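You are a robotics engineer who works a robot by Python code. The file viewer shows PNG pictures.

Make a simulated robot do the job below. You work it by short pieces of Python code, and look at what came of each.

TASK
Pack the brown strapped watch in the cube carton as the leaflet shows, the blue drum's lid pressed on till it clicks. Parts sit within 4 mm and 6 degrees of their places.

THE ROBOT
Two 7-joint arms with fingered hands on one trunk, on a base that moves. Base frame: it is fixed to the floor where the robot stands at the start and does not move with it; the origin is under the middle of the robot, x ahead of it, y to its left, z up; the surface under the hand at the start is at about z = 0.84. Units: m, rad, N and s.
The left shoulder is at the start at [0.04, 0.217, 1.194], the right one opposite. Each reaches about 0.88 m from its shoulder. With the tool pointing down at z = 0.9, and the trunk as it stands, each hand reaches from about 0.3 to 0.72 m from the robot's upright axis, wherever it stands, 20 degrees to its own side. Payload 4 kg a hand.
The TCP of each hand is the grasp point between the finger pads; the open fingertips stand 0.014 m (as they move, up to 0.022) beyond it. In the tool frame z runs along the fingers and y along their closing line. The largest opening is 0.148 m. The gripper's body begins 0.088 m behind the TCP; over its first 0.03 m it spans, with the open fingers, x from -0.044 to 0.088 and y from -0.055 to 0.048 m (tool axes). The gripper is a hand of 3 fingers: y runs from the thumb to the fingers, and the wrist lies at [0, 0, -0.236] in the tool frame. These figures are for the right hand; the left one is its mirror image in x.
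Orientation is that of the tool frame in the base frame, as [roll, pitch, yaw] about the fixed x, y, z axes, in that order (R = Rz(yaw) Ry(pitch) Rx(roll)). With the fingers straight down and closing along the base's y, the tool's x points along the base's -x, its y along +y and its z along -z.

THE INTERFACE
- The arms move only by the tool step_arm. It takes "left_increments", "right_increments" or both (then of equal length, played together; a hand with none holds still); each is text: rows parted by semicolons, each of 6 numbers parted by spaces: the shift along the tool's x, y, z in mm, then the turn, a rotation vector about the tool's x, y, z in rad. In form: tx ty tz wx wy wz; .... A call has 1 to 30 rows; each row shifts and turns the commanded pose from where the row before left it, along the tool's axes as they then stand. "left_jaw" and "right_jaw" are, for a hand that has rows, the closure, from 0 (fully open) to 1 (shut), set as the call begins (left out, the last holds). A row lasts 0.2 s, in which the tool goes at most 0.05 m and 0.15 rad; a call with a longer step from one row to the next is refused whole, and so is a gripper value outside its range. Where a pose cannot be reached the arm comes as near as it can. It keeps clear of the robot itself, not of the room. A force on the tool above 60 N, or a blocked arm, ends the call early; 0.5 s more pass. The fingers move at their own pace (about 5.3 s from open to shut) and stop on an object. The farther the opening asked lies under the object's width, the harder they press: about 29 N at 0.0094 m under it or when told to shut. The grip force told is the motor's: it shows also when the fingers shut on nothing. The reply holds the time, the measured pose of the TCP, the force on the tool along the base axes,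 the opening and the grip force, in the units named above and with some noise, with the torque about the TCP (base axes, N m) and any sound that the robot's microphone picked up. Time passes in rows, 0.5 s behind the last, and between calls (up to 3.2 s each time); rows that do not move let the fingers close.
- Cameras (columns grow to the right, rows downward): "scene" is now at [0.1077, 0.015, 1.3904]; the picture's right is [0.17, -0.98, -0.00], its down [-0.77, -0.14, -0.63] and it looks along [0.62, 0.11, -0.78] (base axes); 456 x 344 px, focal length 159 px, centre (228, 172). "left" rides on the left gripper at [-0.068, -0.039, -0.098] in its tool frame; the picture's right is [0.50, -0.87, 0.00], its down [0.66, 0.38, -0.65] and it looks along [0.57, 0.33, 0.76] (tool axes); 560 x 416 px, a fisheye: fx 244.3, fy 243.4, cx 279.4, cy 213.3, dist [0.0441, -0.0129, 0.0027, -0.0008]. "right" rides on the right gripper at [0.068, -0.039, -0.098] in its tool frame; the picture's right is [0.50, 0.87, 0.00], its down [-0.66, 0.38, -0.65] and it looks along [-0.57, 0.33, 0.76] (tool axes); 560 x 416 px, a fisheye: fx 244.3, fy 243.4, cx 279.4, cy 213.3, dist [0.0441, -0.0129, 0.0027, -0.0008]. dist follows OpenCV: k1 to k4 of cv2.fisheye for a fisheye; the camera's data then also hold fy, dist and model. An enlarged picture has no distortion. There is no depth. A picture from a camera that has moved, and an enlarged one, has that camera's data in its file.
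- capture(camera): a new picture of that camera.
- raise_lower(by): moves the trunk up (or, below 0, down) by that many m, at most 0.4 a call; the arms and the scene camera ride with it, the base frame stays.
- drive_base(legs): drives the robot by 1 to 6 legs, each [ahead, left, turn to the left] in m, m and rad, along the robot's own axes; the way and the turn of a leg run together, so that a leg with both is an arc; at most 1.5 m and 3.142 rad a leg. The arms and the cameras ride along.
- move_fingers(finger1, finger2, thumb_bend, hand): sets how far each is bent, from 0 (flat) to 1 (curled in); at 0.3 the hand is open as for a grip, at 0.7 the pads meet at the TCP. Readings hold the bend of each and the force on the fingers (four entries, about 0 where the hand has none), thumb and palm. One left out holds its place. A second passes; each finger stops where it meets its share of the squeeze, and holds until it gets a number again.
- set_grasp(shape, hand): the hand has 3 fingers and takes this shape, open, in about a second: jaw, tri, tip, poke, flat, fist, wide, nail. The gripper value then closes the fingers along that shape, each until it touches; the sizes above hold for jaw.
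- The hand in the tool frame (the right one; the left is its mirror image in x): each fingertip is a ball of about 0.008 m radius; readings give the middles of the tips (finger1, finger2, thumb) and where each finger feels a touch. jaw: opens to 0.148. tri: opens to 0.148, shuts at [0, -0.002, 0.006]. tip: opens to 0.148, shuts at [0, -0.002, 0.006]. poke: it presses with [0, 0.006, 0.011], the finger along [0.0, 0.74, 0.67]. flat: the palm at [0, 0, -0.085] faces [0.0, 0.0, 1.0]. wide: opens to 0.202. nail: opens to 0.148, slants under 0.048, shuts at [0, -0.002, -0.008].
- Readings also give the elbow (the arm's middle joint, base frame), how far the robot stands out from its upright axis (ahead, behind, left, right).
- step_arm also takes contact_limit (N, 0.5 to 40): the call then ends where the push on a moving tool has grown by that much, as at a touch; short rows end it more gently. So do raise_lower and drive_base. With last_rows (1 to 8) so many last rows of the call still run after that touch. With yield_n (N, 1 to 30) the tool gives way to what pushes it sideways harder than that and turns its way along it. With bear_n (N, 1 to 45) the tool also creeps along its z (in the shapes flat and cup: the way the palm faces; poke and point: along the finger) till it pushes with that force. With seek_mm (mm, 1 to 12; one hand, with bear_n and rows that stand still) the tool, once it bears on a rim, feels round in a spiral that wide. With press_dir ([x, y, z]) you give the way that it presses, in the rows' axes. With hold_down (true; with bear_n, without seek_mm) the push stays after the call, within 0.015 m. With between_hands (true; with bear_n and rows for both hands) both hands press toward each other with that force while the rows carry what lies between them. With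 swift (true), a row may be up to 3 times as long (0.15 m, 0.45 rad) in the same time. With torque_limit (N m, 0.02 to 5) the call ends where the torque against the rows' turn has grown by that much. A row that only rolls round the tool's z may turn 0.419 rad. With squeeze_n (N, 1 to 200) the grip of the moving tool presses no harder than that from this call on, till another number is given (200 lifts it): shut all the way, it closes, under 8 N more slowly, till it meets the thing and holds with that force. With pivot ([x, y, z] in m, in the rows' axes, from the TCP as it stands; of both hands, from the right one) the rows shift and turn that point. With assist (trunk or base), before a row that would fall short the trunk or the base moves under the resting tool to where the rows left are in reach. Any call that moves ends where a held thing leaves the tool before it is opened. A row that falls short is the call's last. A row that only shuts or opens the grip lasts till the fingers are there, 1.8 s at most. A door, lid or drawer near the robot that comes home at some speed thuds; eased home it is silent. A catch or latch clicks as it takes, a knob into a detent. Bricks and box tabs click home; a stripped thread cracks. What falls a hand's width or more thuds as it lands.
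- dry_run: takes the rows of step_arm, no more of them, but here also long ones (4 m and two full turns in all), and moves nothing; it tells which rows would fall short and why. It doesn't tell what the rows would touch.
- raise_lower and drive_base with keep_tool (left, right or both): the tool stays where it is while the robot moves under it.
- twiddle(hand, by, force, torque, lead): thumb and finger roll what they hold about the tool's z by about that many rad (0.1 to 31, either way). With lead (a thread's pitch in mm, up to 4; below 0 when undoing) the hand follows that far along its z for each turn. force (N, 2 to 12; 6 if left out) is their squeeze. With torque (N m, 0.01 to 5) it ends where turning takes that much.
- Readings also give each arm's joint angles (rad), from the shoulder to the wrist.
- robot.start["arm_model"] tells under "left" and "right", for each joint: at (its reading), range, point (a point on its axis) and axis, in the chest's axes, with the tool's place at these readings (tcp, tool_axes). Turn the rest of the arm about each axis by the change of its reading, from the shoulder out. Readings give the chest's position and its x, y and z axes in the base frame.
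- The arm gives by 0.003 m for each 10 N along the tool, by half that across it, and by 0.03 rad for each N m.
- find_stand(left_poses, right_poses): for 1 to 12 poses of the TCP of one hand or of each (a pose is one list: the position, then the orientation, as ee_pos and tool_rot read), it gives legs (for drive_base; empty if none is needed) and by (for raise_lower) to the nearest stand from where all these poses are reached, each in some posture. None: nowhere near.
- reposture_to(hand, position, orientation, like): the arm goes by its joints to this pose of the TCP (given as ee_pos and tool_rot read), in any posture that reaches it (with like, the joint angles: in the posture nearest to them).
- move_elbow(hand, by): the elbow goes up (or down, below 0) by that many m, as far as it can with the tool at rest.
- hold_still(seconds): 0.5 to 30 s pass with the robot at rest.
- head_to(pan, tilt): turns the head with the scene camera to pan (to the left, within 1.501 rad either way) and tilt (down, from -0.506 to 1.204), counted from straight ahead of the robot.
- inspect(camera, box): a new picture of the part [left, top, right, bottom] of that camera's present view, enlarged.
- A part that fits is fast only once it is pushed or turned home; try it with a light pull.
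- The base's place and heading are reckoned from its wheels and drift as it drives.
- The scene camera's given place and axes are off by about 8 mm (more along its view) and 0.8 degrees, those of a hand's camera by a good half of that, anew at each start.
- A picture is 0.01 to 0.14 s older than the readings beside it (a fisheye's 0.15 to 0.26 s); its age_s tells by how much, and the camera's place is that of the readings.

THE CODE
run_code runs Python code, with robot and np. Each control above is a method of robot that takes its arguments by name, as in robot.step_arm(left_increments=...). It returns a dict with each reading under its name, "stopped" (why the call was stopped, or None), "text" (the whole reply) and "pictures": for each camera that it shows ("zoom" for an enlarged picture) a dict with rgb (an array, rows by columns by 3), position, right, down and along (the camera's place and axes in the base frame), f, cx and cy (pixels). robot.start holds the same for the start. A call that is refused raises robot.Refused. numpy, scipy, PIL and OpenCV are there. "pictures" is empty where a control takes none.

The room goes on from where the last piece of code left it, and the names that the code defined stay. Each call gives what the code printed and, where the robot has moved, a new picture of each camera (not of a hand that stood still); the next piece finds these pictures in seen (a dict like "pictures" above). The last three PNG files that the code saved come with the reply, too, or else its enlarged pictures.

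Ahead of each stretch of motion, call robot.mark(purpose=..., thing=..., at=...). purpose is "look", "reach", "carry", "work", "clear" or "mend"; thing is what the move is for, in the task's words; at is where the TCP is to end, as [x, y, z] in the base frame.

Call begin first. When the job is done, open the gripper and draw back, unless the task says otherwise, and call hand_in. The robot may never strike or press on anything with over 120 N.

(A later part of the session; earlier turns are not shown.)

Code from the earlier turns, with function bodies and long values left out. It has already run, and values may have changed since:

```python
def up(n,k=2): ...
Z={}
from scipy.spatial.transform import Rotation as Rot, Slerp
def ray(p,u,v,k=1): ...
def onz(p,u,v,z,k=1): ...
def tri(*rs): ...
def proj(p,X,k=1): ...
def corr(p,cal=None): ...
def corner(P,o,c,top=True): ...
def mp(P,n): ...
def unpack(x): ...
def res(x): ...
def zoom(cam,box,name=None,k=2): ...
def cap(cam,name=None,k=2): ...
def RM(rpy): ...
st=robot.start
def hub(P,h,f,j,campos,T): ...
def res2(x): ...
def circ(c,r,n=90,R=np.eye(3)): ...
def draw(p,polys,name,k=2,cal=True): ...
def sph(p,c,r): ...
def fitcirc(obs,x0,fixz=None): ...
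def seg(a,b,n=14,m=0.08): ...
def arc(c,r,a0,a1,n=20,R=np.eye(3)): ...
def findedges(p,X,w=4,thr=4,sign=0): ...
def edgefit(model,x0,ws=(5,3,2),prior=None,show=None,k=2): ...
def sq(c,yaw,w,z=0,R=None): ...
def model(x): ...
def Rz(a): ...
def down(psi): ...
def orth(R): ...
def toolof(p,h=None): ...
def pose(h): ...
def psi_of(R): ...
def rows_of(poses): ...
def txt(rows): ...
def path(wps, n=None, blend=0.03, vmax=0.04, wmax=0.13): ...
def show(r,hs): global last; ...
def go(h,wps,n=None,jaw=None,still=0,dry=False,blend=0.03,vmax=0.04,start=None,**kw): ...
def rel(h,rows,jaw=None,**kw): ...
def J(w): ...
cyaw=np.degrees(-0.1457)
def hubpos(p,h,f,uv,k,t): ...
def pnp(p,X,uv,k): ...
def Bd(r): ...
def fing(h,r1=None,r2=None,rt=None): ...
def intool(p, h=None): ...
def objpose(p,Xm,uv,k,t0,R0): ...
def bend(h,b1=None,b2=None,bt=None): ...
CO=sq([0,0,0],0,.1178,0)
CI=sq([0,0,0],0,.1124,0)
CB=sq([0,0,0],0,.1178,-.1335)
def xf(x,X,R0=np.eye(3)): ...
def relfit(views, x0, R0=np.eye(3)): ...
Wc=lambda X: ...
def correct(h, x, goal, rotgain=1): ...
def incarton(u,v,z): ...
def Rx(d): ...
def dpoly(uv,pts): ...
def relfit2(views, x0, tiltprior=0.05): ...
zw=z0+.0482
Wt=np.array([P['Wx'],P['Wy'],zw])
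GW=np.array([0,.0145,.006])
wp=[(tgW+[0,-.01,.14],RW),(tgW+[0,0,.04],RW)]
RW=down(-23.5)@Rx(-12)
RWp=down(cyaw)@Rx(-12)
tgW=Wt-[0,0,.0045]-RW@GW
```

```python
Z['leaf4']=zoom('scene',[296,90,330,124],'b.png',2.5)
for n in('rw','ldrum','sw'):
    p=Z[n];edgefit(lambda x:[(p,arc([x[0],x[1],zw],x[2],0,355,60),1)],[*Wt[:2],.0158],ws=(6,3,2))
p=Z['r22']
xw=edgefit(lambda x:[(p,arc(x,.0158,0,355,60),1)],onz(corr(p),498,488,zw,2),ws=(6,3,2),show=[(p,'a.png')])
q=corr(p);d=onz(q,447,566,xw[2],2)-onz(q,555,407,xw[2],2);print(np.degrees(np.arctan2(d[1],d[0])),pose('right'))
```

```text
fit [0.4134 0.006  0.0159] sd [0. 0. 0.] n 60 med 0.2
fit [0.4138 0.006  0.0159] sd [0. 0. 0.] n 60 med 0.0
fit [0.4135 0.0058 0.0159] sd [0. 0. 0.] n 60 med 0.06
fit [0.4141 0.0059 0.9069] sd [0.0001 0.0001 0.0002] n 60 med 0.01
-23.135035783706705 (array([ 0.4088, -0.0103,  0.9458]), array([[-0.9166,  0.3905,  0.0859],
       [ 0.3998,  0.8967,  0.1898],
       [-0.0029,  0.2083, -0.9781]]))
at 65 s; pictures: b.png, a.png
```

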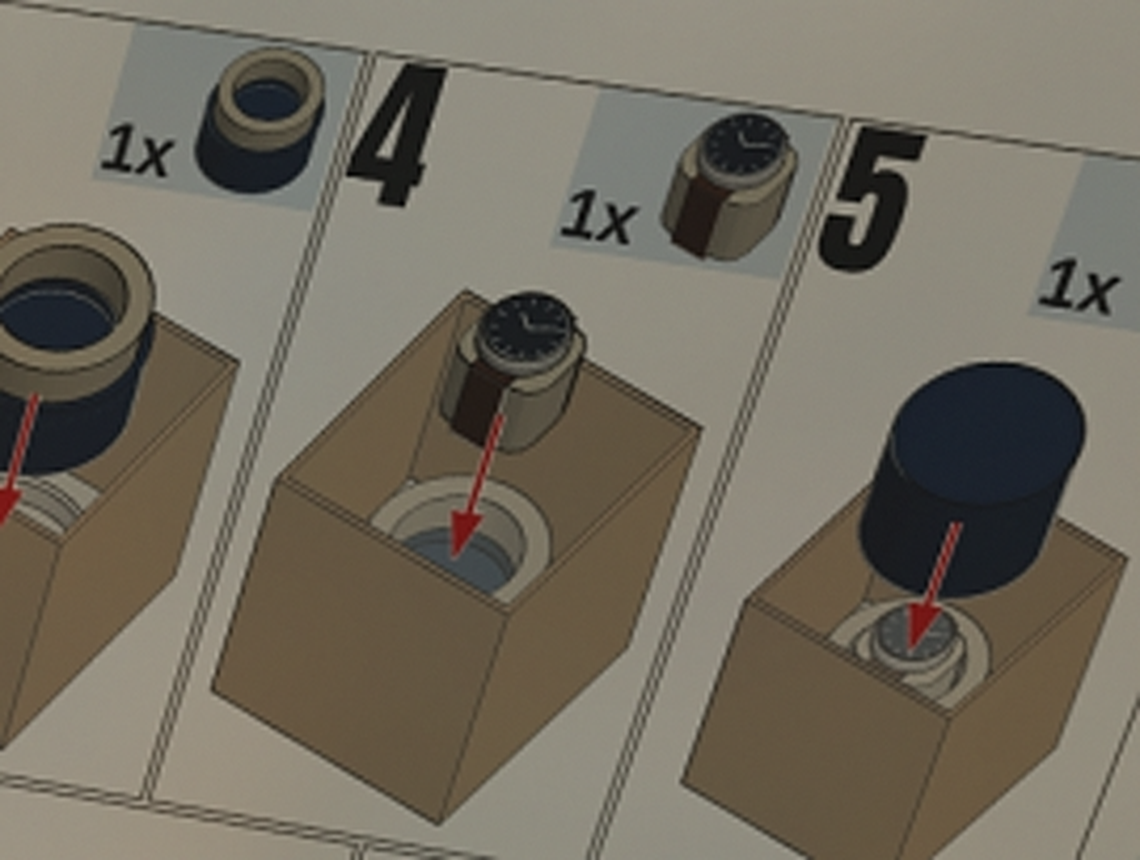

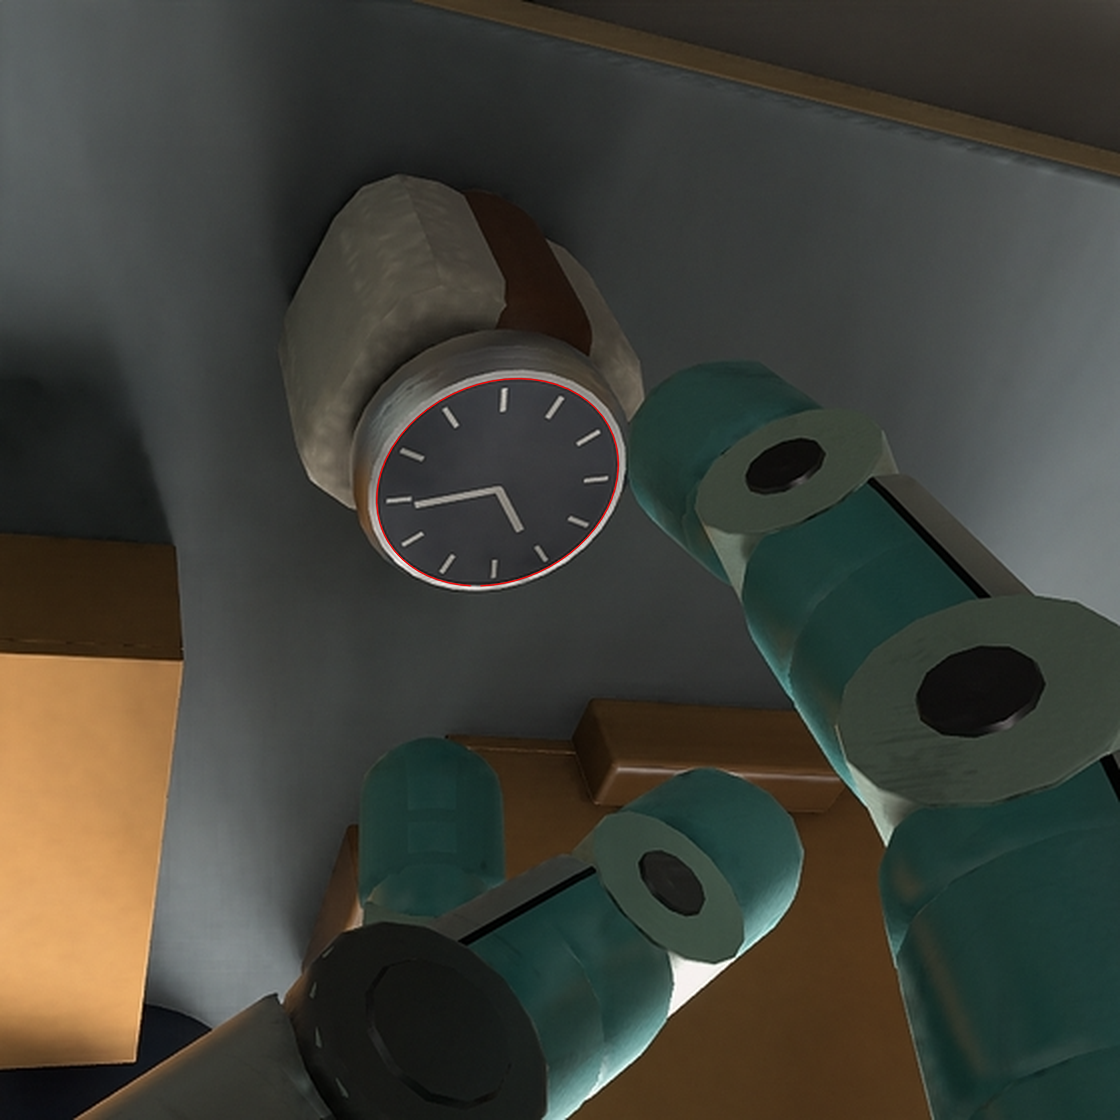

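```python
Wt=np.array([.4143,.006,.9062]);RW=down(-23.3)@Rx(-12)
tgW=Wt-[0,0,.0045]-RW@GW
r=go('right',[(tgW-RW@np.array([0,0,.0095]),RW)],n=6,contact_limit=2.5)
Z['r23']=zoom('right',[200,130,400,290],'c.png',2)
Z['s23']=zoom('scene',[226,178,270,212],'b.png',2.5)
```

```text
t 67.0 stopped: None ["right joints allow a turn about the tool's z of: [0.349, -6.283]"]
right [0.4069, -0.011, 0.9136] psi -23.2 F [-0.3, -0.3, 0.4] M [-0.01, -0.04, 0.02] w 0.0283 g 0.0 bend [0.51, 0.53, 0.8] ff [0.0, 0.0, 0.0, 0.1, 0.1, 0.0]
  tips [[0.037, 0.0226, 0.0084], [-0.0345, 0.0204, 0.0061], [-0.0004, 0.0337, -0.0115]] q [1.307, 0.403, -1.419, 2.098, -2.464, 1.881, 3.026] {"right joints allow a turn about the tool's z of": [0.349, -6.283]}
at 67 s; pictures: scene, right, c.png, b.png
```

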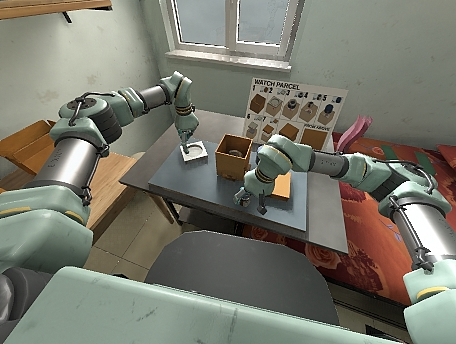

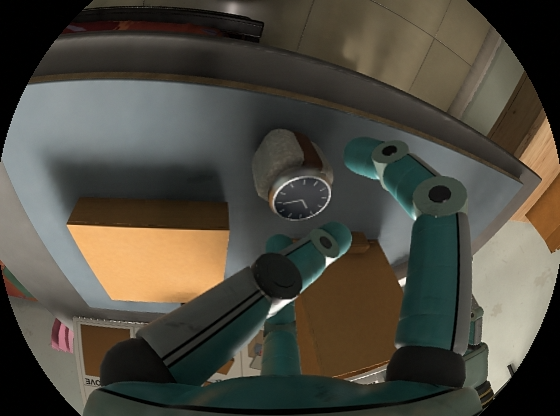

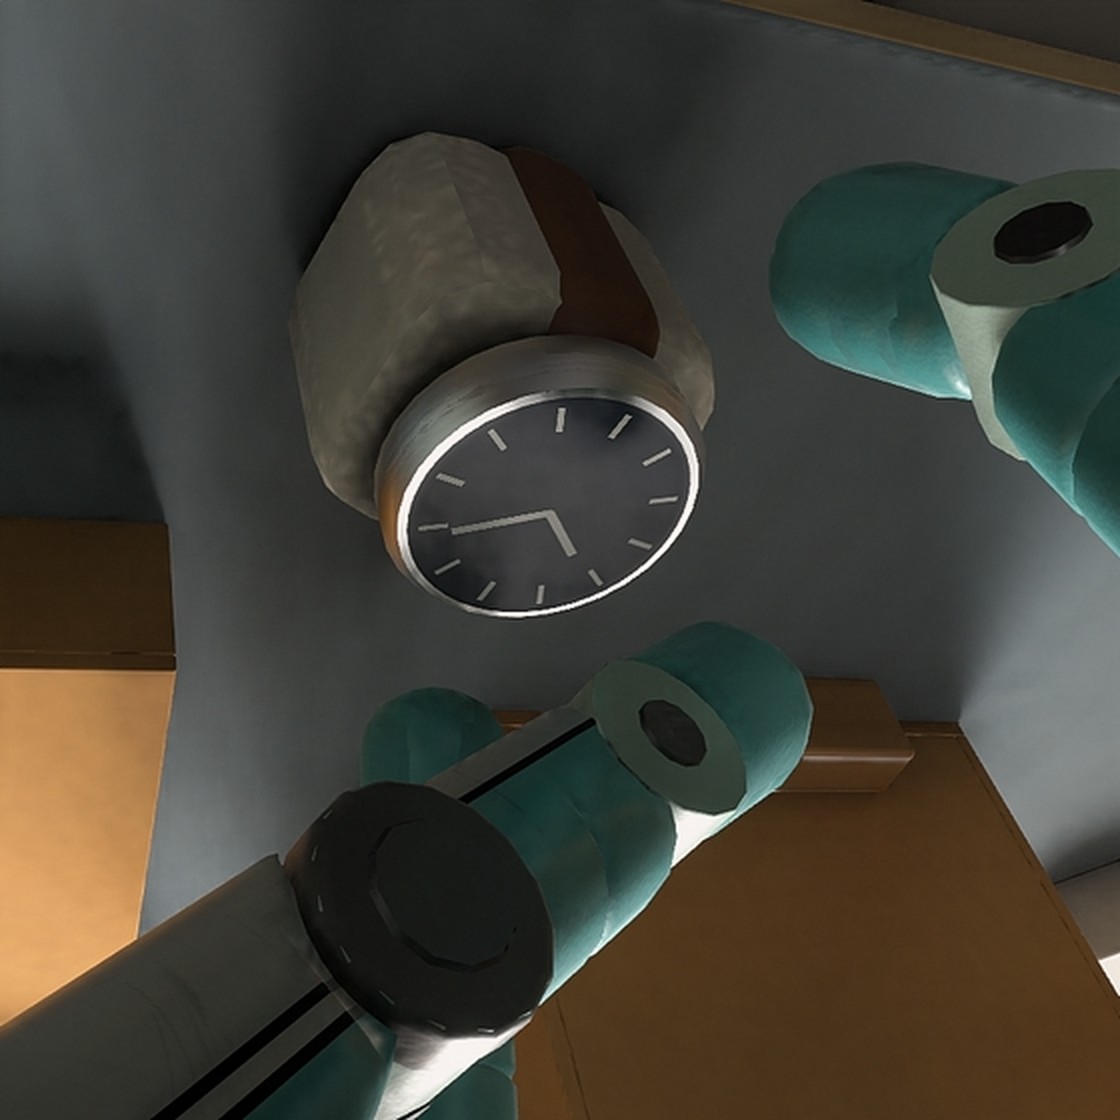

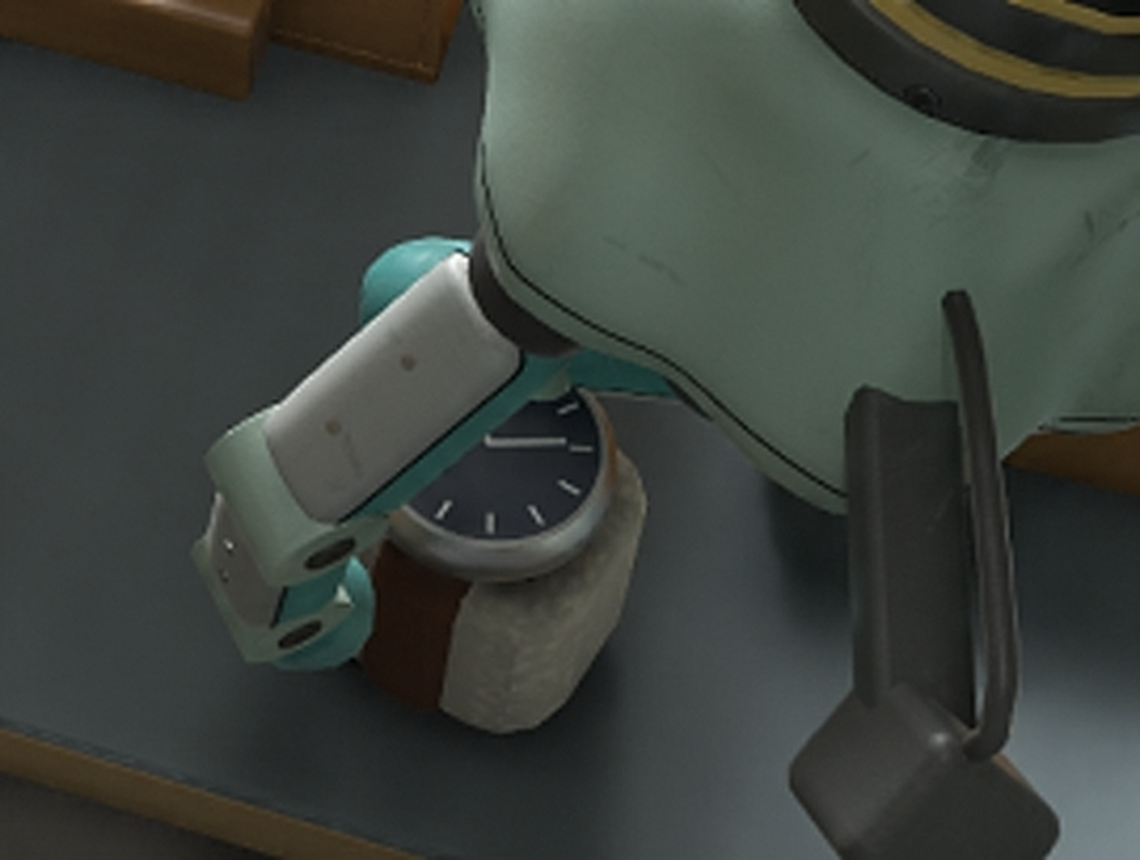

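```python
p=Z['r23'];q=corr(p)
xw=edgefit(lambda x:[(p,arc(x,.0159,0,355,60),1)],onz(q,550,513,Wt[2],2),ws=(6,3,2))
t,R=pose('right');print(R.T@(xw-t))
Rw=Rz(np.radians(-23.3))
def onplane(q,u,v,k,c,R,ax,val):
    o,d=ray(q,u,v,k);o=R.T@(o-c);d=R.T@d;return o+d*(val-o[ax])/d[ax]
for dz in(.006,.008,.01): print(dz,np.linalg.norm(onz(q,545,336,xw[2]-dz,2)[:2]-xw[:2]))
for hw in(.007,.008,.009):
    print(hw,[onplane(q,u,v,2,xw,Rw,1,-hw) for u,v in[(549,332),(562,300),(556,263),(502,153)]],[onplane(q,u,v,2,xw,Rw,1,hw) for u,v in[(655,355),(659,330),(648,292),(597,198)]])
```

```text
fit [0.4138 0.0049 0.9064] sd [0.0001 0.0001 0.0001] n 60 med 0.01
[-0.0006  0.0146  0.0118]
0.006 0.01923348561648611
0.008 0.01774876076026692
0.01 0.016286488265392758
0.007 [array([-0.0148, -0.007 , -0.0106]), array([-0.018 , -0.007 , -0.0122]), array([-0.0192, -0.007 , -0.0175]), array([-0.0188, -0.007 , -0.0428])] [array([-0.0164,  0.007 , -0.0119]), array([-0.0183,  0.007 , -0.0142]), array([-0.0194,  0.007 , -0.0203]), array([-0.0193,  0.007 , -0.0417])]
0.008 [array([-0.0155, -0.008 , -0.009 ]), array([-0.0187, -0.008 , -0.0106]), array([-0.0199, -0.008 , -0.0158]), array([-0.0195, -0.008 , -0.0408])] [array([-0.0158,  0.008 , -0.0132]), array([-0.0178,  0.008 , -0.0155]), array([-0.0188,  0.008 , -0.0218]), array([-0.0187,  0.008 , -0.0434])]
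0.009 [array([-0.0163, -0.009 , -0.0075]), array([-0.0194, -0.009 , -0.009 ]), array([-0.0206, -0.009 , -0.0142]), array([-0.0202, -0.009 , -0.0387])] [array([-0.0152,  0.009 , -0.0145]), array([-0.0172,  0.009 , -0.0169]), array([-0.0182,  0.009 , -0.0232]), array([-0.0182,  0.009 , -0.045 ])]
at 67 s; pictures: none, as the robot has not moved
```

```python
tgW=xw-[0,0,.0038]-RW@GW
r=go('right',[(tgW,RW)],n=3,contact_limit=2.5)
r=fing('right',.02,.02)
Z['r24']=zoom('right',[200,130,400,290],'c.png',2)
p=Z['r24'];t,R=pose('right')
xw2=edgefit(lambda x:[(p,arc(x,.0159,0,355,60),1)],xw,ws=(12,6,3,2));print(R.T@(xw2-t))
```

```text
t 68.2 stopped: None ["right joints allow a turn about the tool's z of: [0.349, -6.283]"]
right [0.4076, -0.0097, 0.904] psi -23.1 F [0.0, 0.2, -0.1] M [0.02, -0.01, 0.01] w 0.0257 g 0.0 bend [0.53, 0.53, 0.79] ff [0.1, 0.1, 0.0, 0.1, 0.0, 0.0]
  tips [[0.0338, 0.0191, 0.0057], [-0.0345, 0.0204, 0.0061], [-0.0004, 0.0337, -0.0115]] q [1.283, 0.407, -1.422, 2.089, -2.478, 1.861, 3.023] {"right joints allow a turn about the tool's z of": [0.349, -6.283]}
t 69.3 stopped: None []
right [0.4076, -0.0109, 0.9065] psi -23.1 F [0.7, 1.2, 2.6] M [0.06, -0.02, 0.03] w 0.0228 g 3.2 bend [0.59, 0.59, 0.77] ff [3.7, 3.7, 0.1, 0.1, 0.1, 0.1]
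  tips [[0.0246, 0.0128, 0.0066], [-0.0248, 0.0129, 0.0073], [-0.0004, 0.0337, -0.0115]] q [1.285, 0.407, -1.422, 2.089, -2.478, 1.861, 3.023] {'right_mean force': [-0.14, 0.03, 0.42], 'right_touch': [[0.0215, 0.0114, 0.0108], [-0.0205, 0.0118, 0.0113], None]}
  radii [0.0277 0.028  0.0337]
fit [0.4128 0.0048 0.9063] sd [0.0002 0.0001 0.0002] n 60 med 0.45
[0.0005 0.0143 0.0014]
at 69 s; pictures: scene, right, c.png
```

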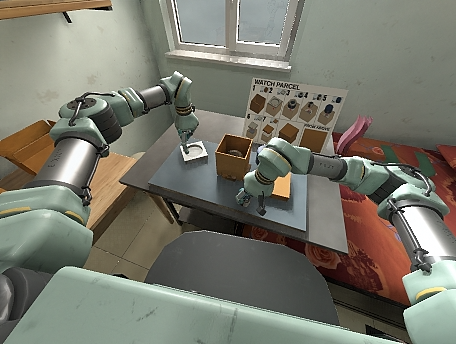

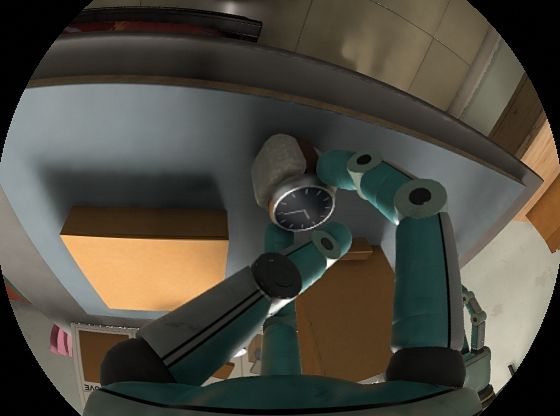

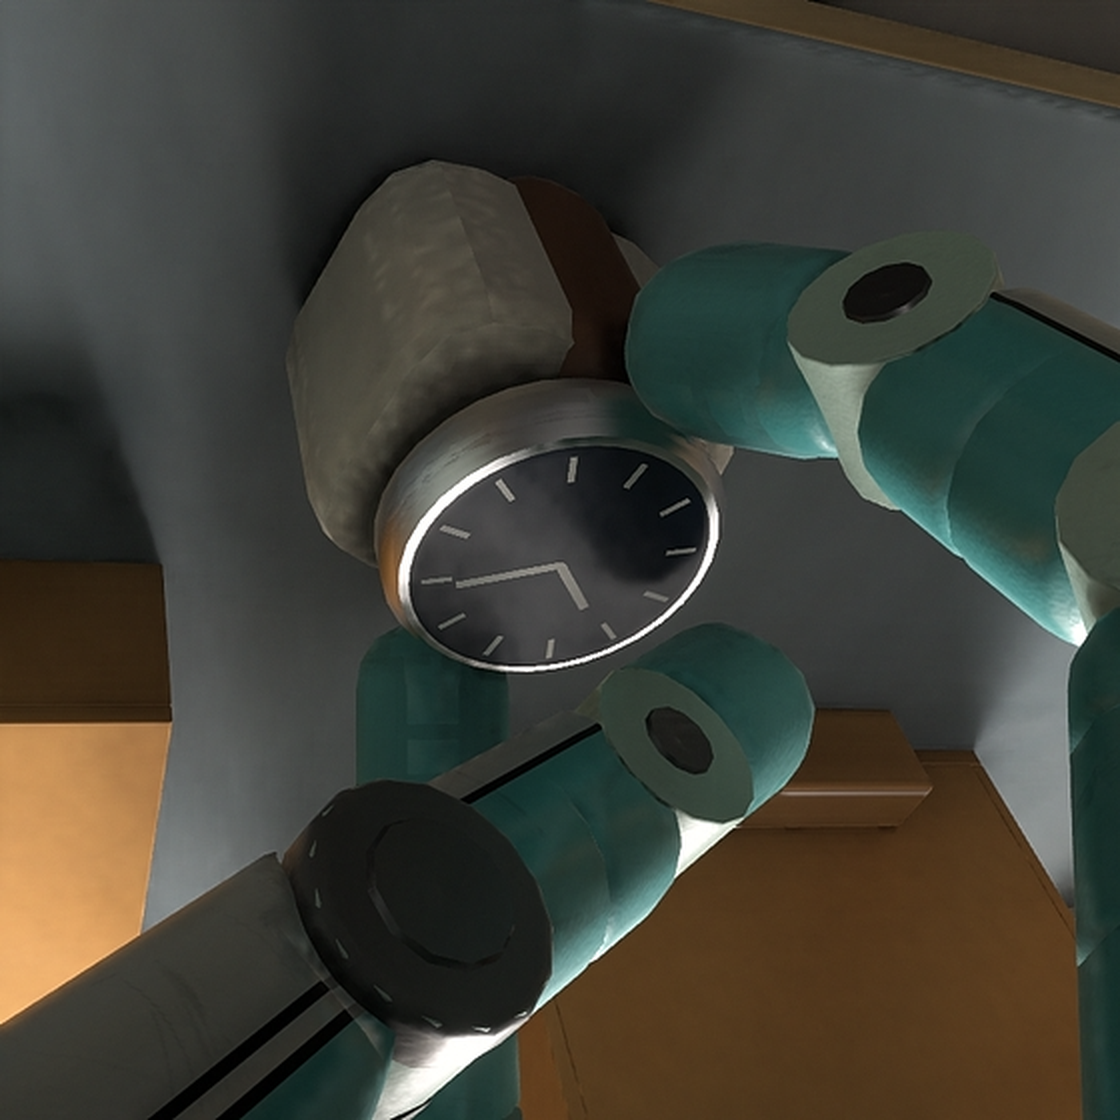

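```python
t,R=pose('right')
robot.mark(purpose='carry',thing='brown strapped watch',at=list(Wc([0,.001,-.044])-RWp@GW))
r=go('right',[(t+[0,0,.02],R)],n=5)
Z['r25']=zoom('right',[200,130,400,290],'c.png',2)
```

```text
t 70.5 stopped: None ["right joints allow a turn about the tool's z of: [0.349, -6.283]"]
right [0.4087, -0.0096, 0.9227] psi -23.2 F [-0.5, 0.0, 0.0] M [0.02, 0.01, -0.01] w 0.0228 g 4.0 bend [0.59, 0.59, 0.77] ff [3.6, 3.6, 0.0, 0.0, 0.0, 0.0]
  tips [[0.0247, 0.0128, 0.0078], [-0.0238, 0.0126, 0.007], [-0.0004, 0.0337, -0.0115]] q [1.319, 0.405, -1.4, 2.098, -2.447, 1.89, 3.019] {'right_touch': [[0.0193, 0.0127, 0.0092], [-0.0181, 0.0114, 0.009], None], "right joints allow a turn about the tool's z of": [0.349, -6.283]}
at 71 s; pictures: scene, right, c.png
```

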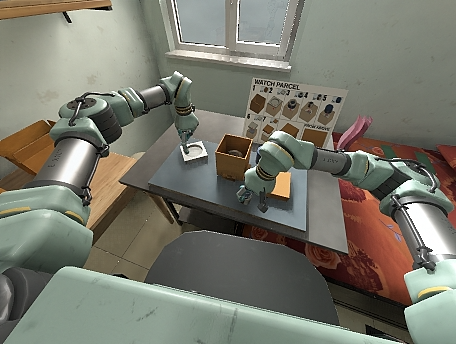

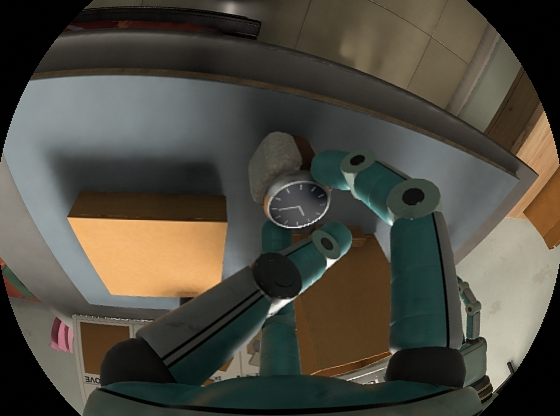

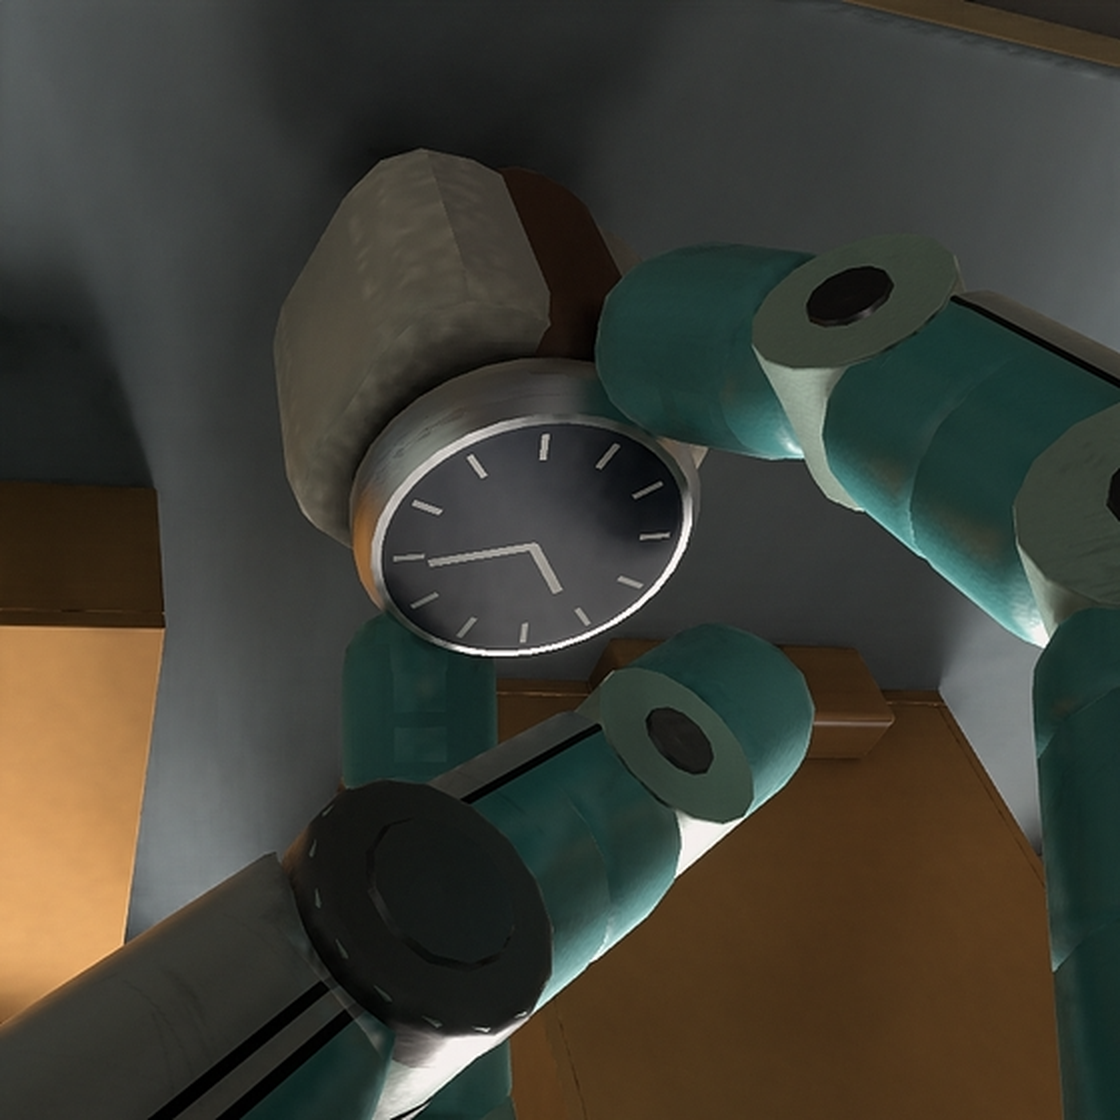

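```python
t,R=pose('right');GW=np.array([0.0003,.0125,.007]);RWp=down(cyaw+0.1)@Rx(-12)
tg=Wc([0,.001,.008])-RWp@GW
r=go('right',[([t[0]+.01,t[1],1.075],down(-19)@Rx(-12)),([tg[0],tg[1],1.075],RWp),(tg,RWp)],n=20,blend=0.03)
Z['r26']=zoom('right',[110,50,450,310],'a.png',2)
Z['s26']=zoom('scene',[205,112,265,168],'b.png',2.5)
Z['r26z']=zoom('right',[200,130,400,290],'c.png',2)
```

```text
t 74.9 stopped: None ["right joints allow a turn about the tool's z of: [0.873, -5.236]"]
right [0.5777, 0.0549, 1.0034] psi -8.5 F [0.1, 0.9, -0.7] M [-0.01, 0.01, -0.02] w 0.0228 g 3.7 bend [0.59, 0.59, 0.77] ff [3.6, 3.6, 0.0, 0.0, 0.1, 0.1]
  tips [[0.0247, 0.0128, 0.0078], [-0.0238, 0.0126, 0.007], [-0.0004, 0.0337, -0.0115]] q [1.574, 0.087, -1.419, 1.164, -2.143, 1.838, 2.213] {'right_touch': [[0.0186, 0.0122, 0.0089], [-0.0187, 0.0114, 0.0081], None], "right joints allow a turn about the tool's z of": [0.873, -5.236]}
at 75 s; pictures: scene, right, a.png, b.png, c.png
```

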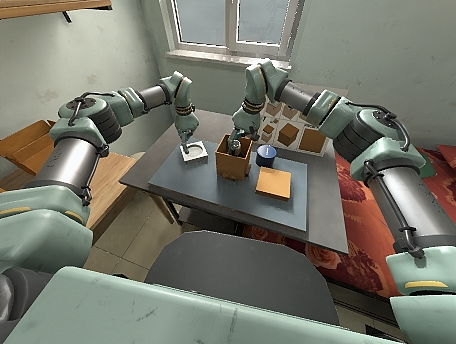

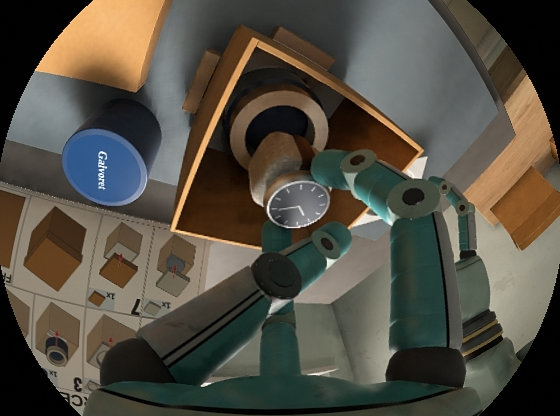

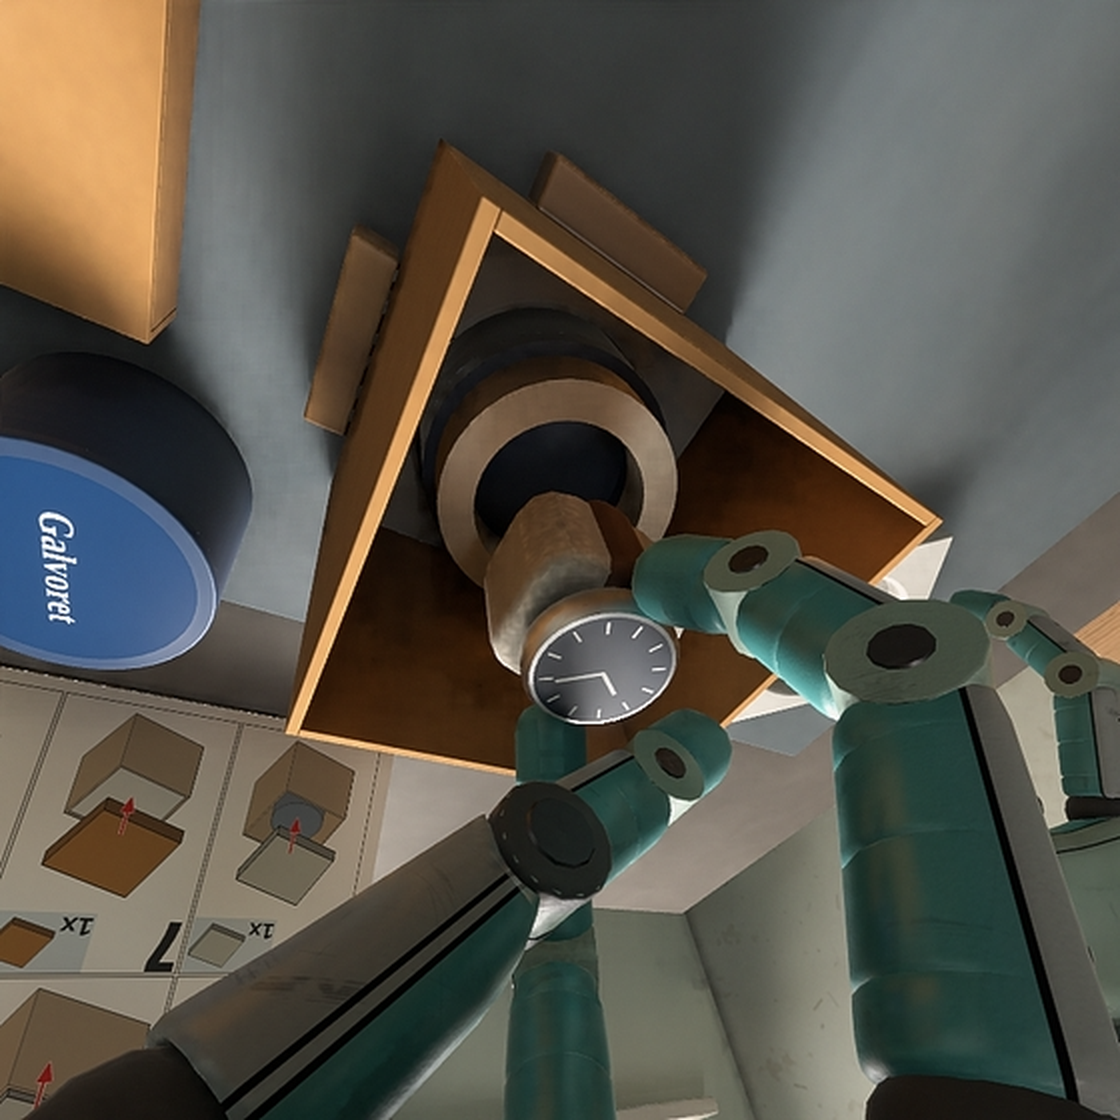

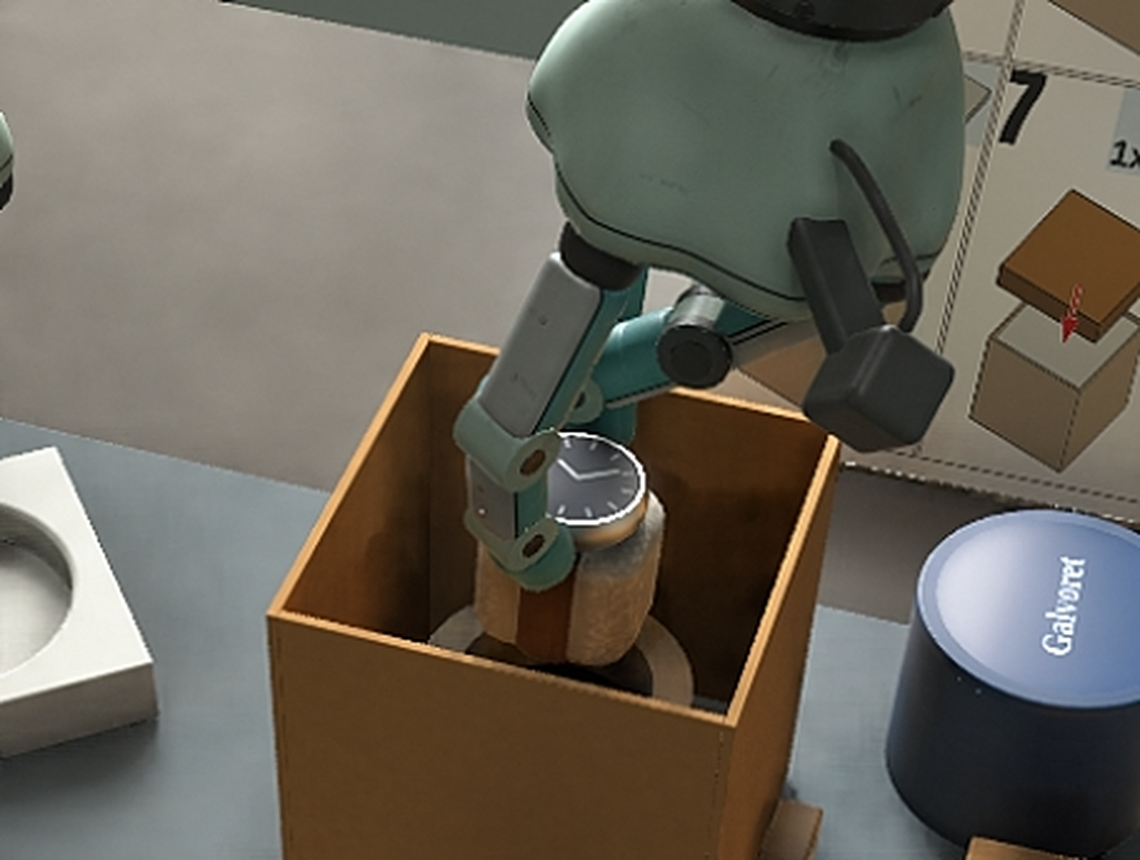

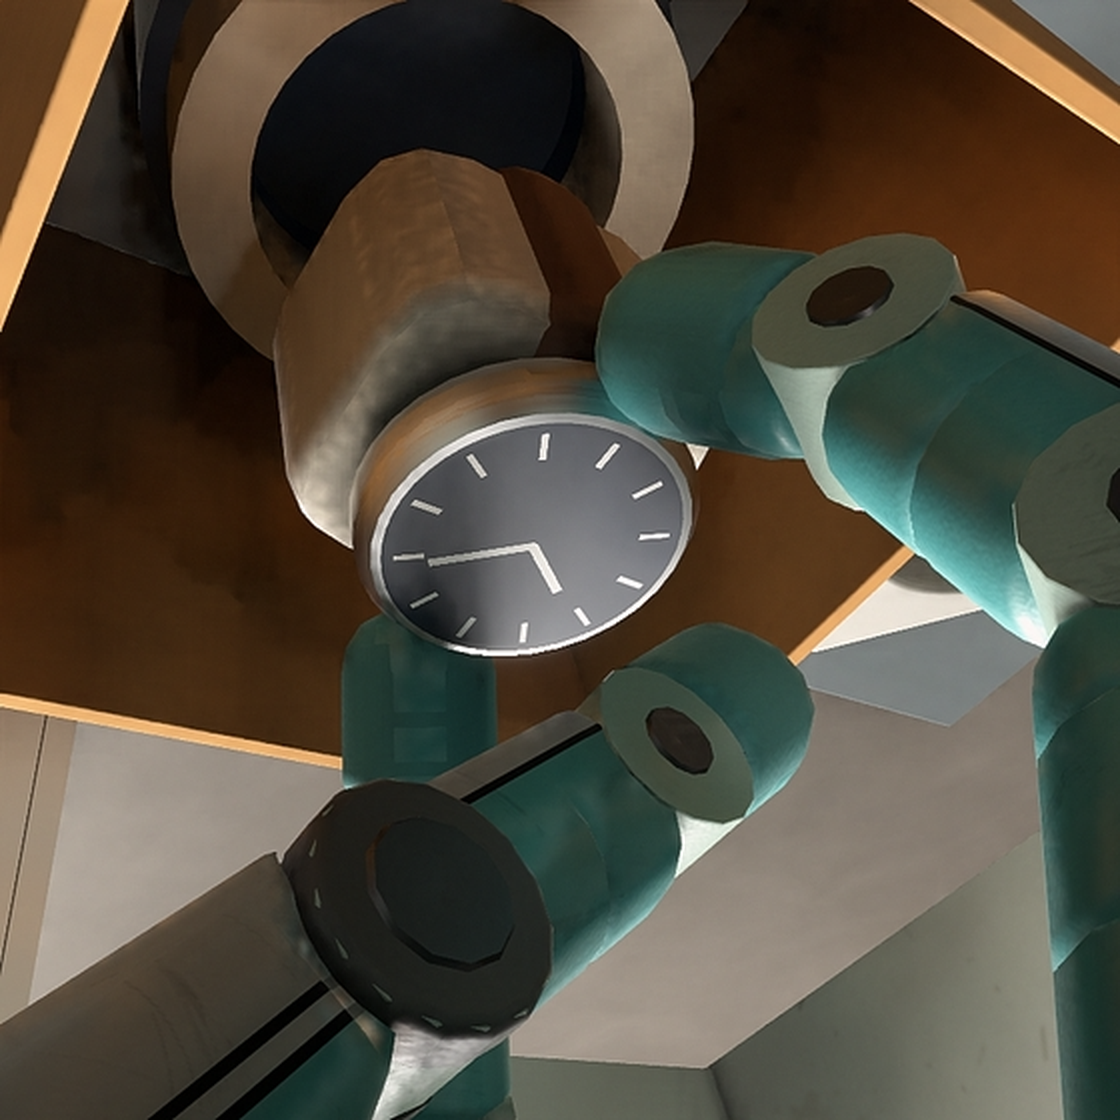

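```python
q=corr(Z['r24'])
tk=[(493,645),(452,621),(437,580),(455,531),(504,490),(572,470),(635,475),(675,507),(681,551),(655,596),(607,631),(549,648)]
XW=[onplane(q,u,v,2,xw2,Rw,2,0) for u,v in tk];m=np.mean(XW,0);print(m,np.degrees([np.arctan2(*(a-m)[1::-1]) for a in XW]).round(1))
XW+=[onplane(q,512,181,2,xw2,Rw,1,-.007),onplane(q,573,340,2,xw2,Rw,1,-.007),onplane(q,436,159,2,xw2,Rw,2,-.044),onplane(q,286,362,2,xw2,Rw,1,-.02)]
XW=np.array(XW)-m
u26=[(466,628),(425,601),(409,557),(427,508),(476,466),(544,447),(608,456),(648,490),(655,536),(630,582),(582,616),(524,633),(500,171),(550,320),(423,149),(274,352)]
R0=(down(0)@Rx(-12)).T
ow,Rwt=objpose(Z['r26z'],XW,u26,2,[0,.013,.002],R0)
oc,Rct=objpose(Z['r26'],[CO[1],CI[1],CO[2],CI[2],CO[3],CI[3],CB[2]],[(286,733),(303,729),(483,196),(495,233),(943,521),(923,523),(442,139)],2,[0,.013,.012],R0)
xwc=np.r_[Rct.T@(ow-oc),Rot.from_matrix(Rct.T@Rwt).as_rotvec()];print('watch in carton',xwc,'bottom',xf(xwc,[0,0,-.048]))
p=intool(Z['r26'])
xn=edgefit(lambda x:[(p,arc(x,.0376,110,340,40)@Rct.T+oc),(p,arc(x,.0268,110,330,40)@Rct.T+oc)],[0,.001,-.059],ws=(5,3,2),show=[(p,'a.png')])
print('M',hubpos(Z['r26'],'right','1',(903,645),2,.0089))
```

```text
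[-0. -0.  0.] [  -0.3  -30.6  -61.3  -91.6 -120.4 -150.  -179.7  148.9  118.6   88.5   58.8   29.6]
in tool [0.0003 0.0112 0.0029] psi rel 0.69 up [ 0.014   0.1751 -0.9845] res [ 1.2 -0.1  0.4  0.1  0.6  0.5 -0.  -1.2 -0.4 -0.2 -0.3  0.3 -0.7 -1.2  0.4 -0.3  0.5  0.1  0.2  0.5  0.3  1.5 -0.1  0.2 -1.5  1.1 -0.9  1.1  0.7  0.1 -0.3
 -2.7]
in tool [0.0018 0.0111 0.0183] psi rel -0.26 up [ 0.0008  0.2034 -0.9791] res [ 1.3 -0.5 -1.8 -1.   1.4  1.6 -1.3 -1.3 -1.3 -1.4  2.6  1.9 -1.4  0.4]
watch in carton [ 0.0015 -0.003   0.0151  0.0289 -0.0131 -0.0179] bottom [ 0.0021 -0.0017 -0.0329]
fit [-0.0007  0.0002 -0.058 ] sd [0.0001 0.0001 0.0003] n 79 med 0.03
M [ 0.0529 -0.0405]
at 75 s; pictures: a.png
```

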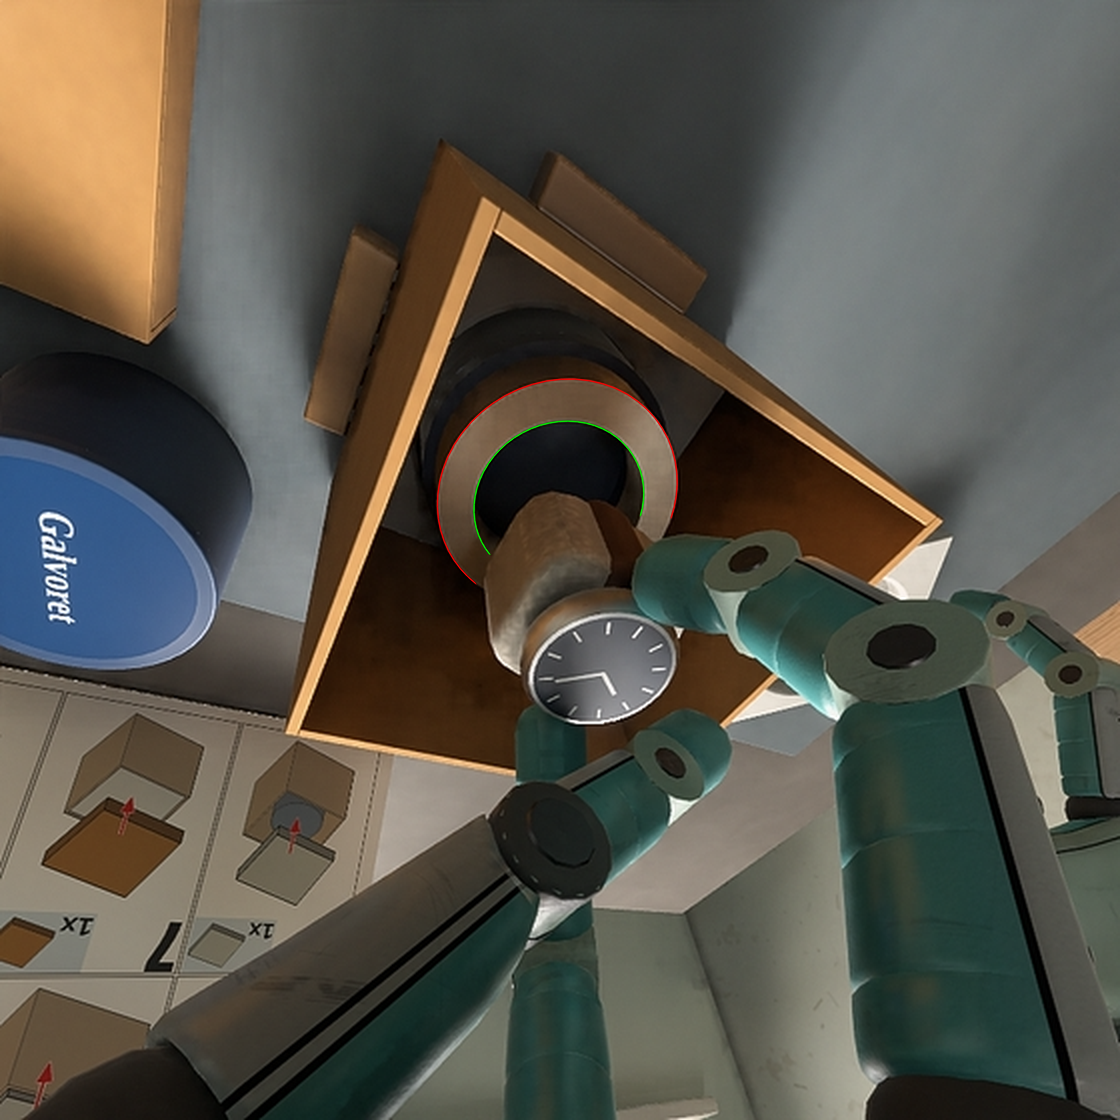

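```python
xx=xwc.copy();xx[4]*=.4;xx[5]=-.028
r=go('right',[correct('right',xx,[-.0004,.0004,-.007],1)],n=5)
Z['r27']=zoom('right',[110,50,470,310],'a.png',2)
Z['s27']=zoom('scene',[205,112,265,168],'b.png',2.5)
```

```text
t 76.4 stopped: None ["right joints allow a turn about the tool's z of: [1.047, -5.236]"]
right [0.5779, 0.0606, 0.9809] psi -7.2 F [-0.1, -0.7, -0.7] M [-0.01, 0.01, 0.01] w 0.0228 g 3.4 bend [0.59, 0.59, 0.77] ff [3.7, 3.6, 0.1, 0.0, 0.0, 0.0]
  tips [[0.0247, 0.0128, 0.0078], [-0.0238, 0.0126, 0.007], [-0.0004, 0.0337, -0.0115]] q [1.55, 0.063, -1.443, 1.129, -2.149, 1.822, 2.183] {'right_touch': [[0.0194, 0.0125, 0.009], [-0.0192, 0.0112, 0.0089], None], "right joints allow a turn about the tool's z of": [1.047, -5.236]}
at 76 s; pictures: scene, right, a.png, b.png
```

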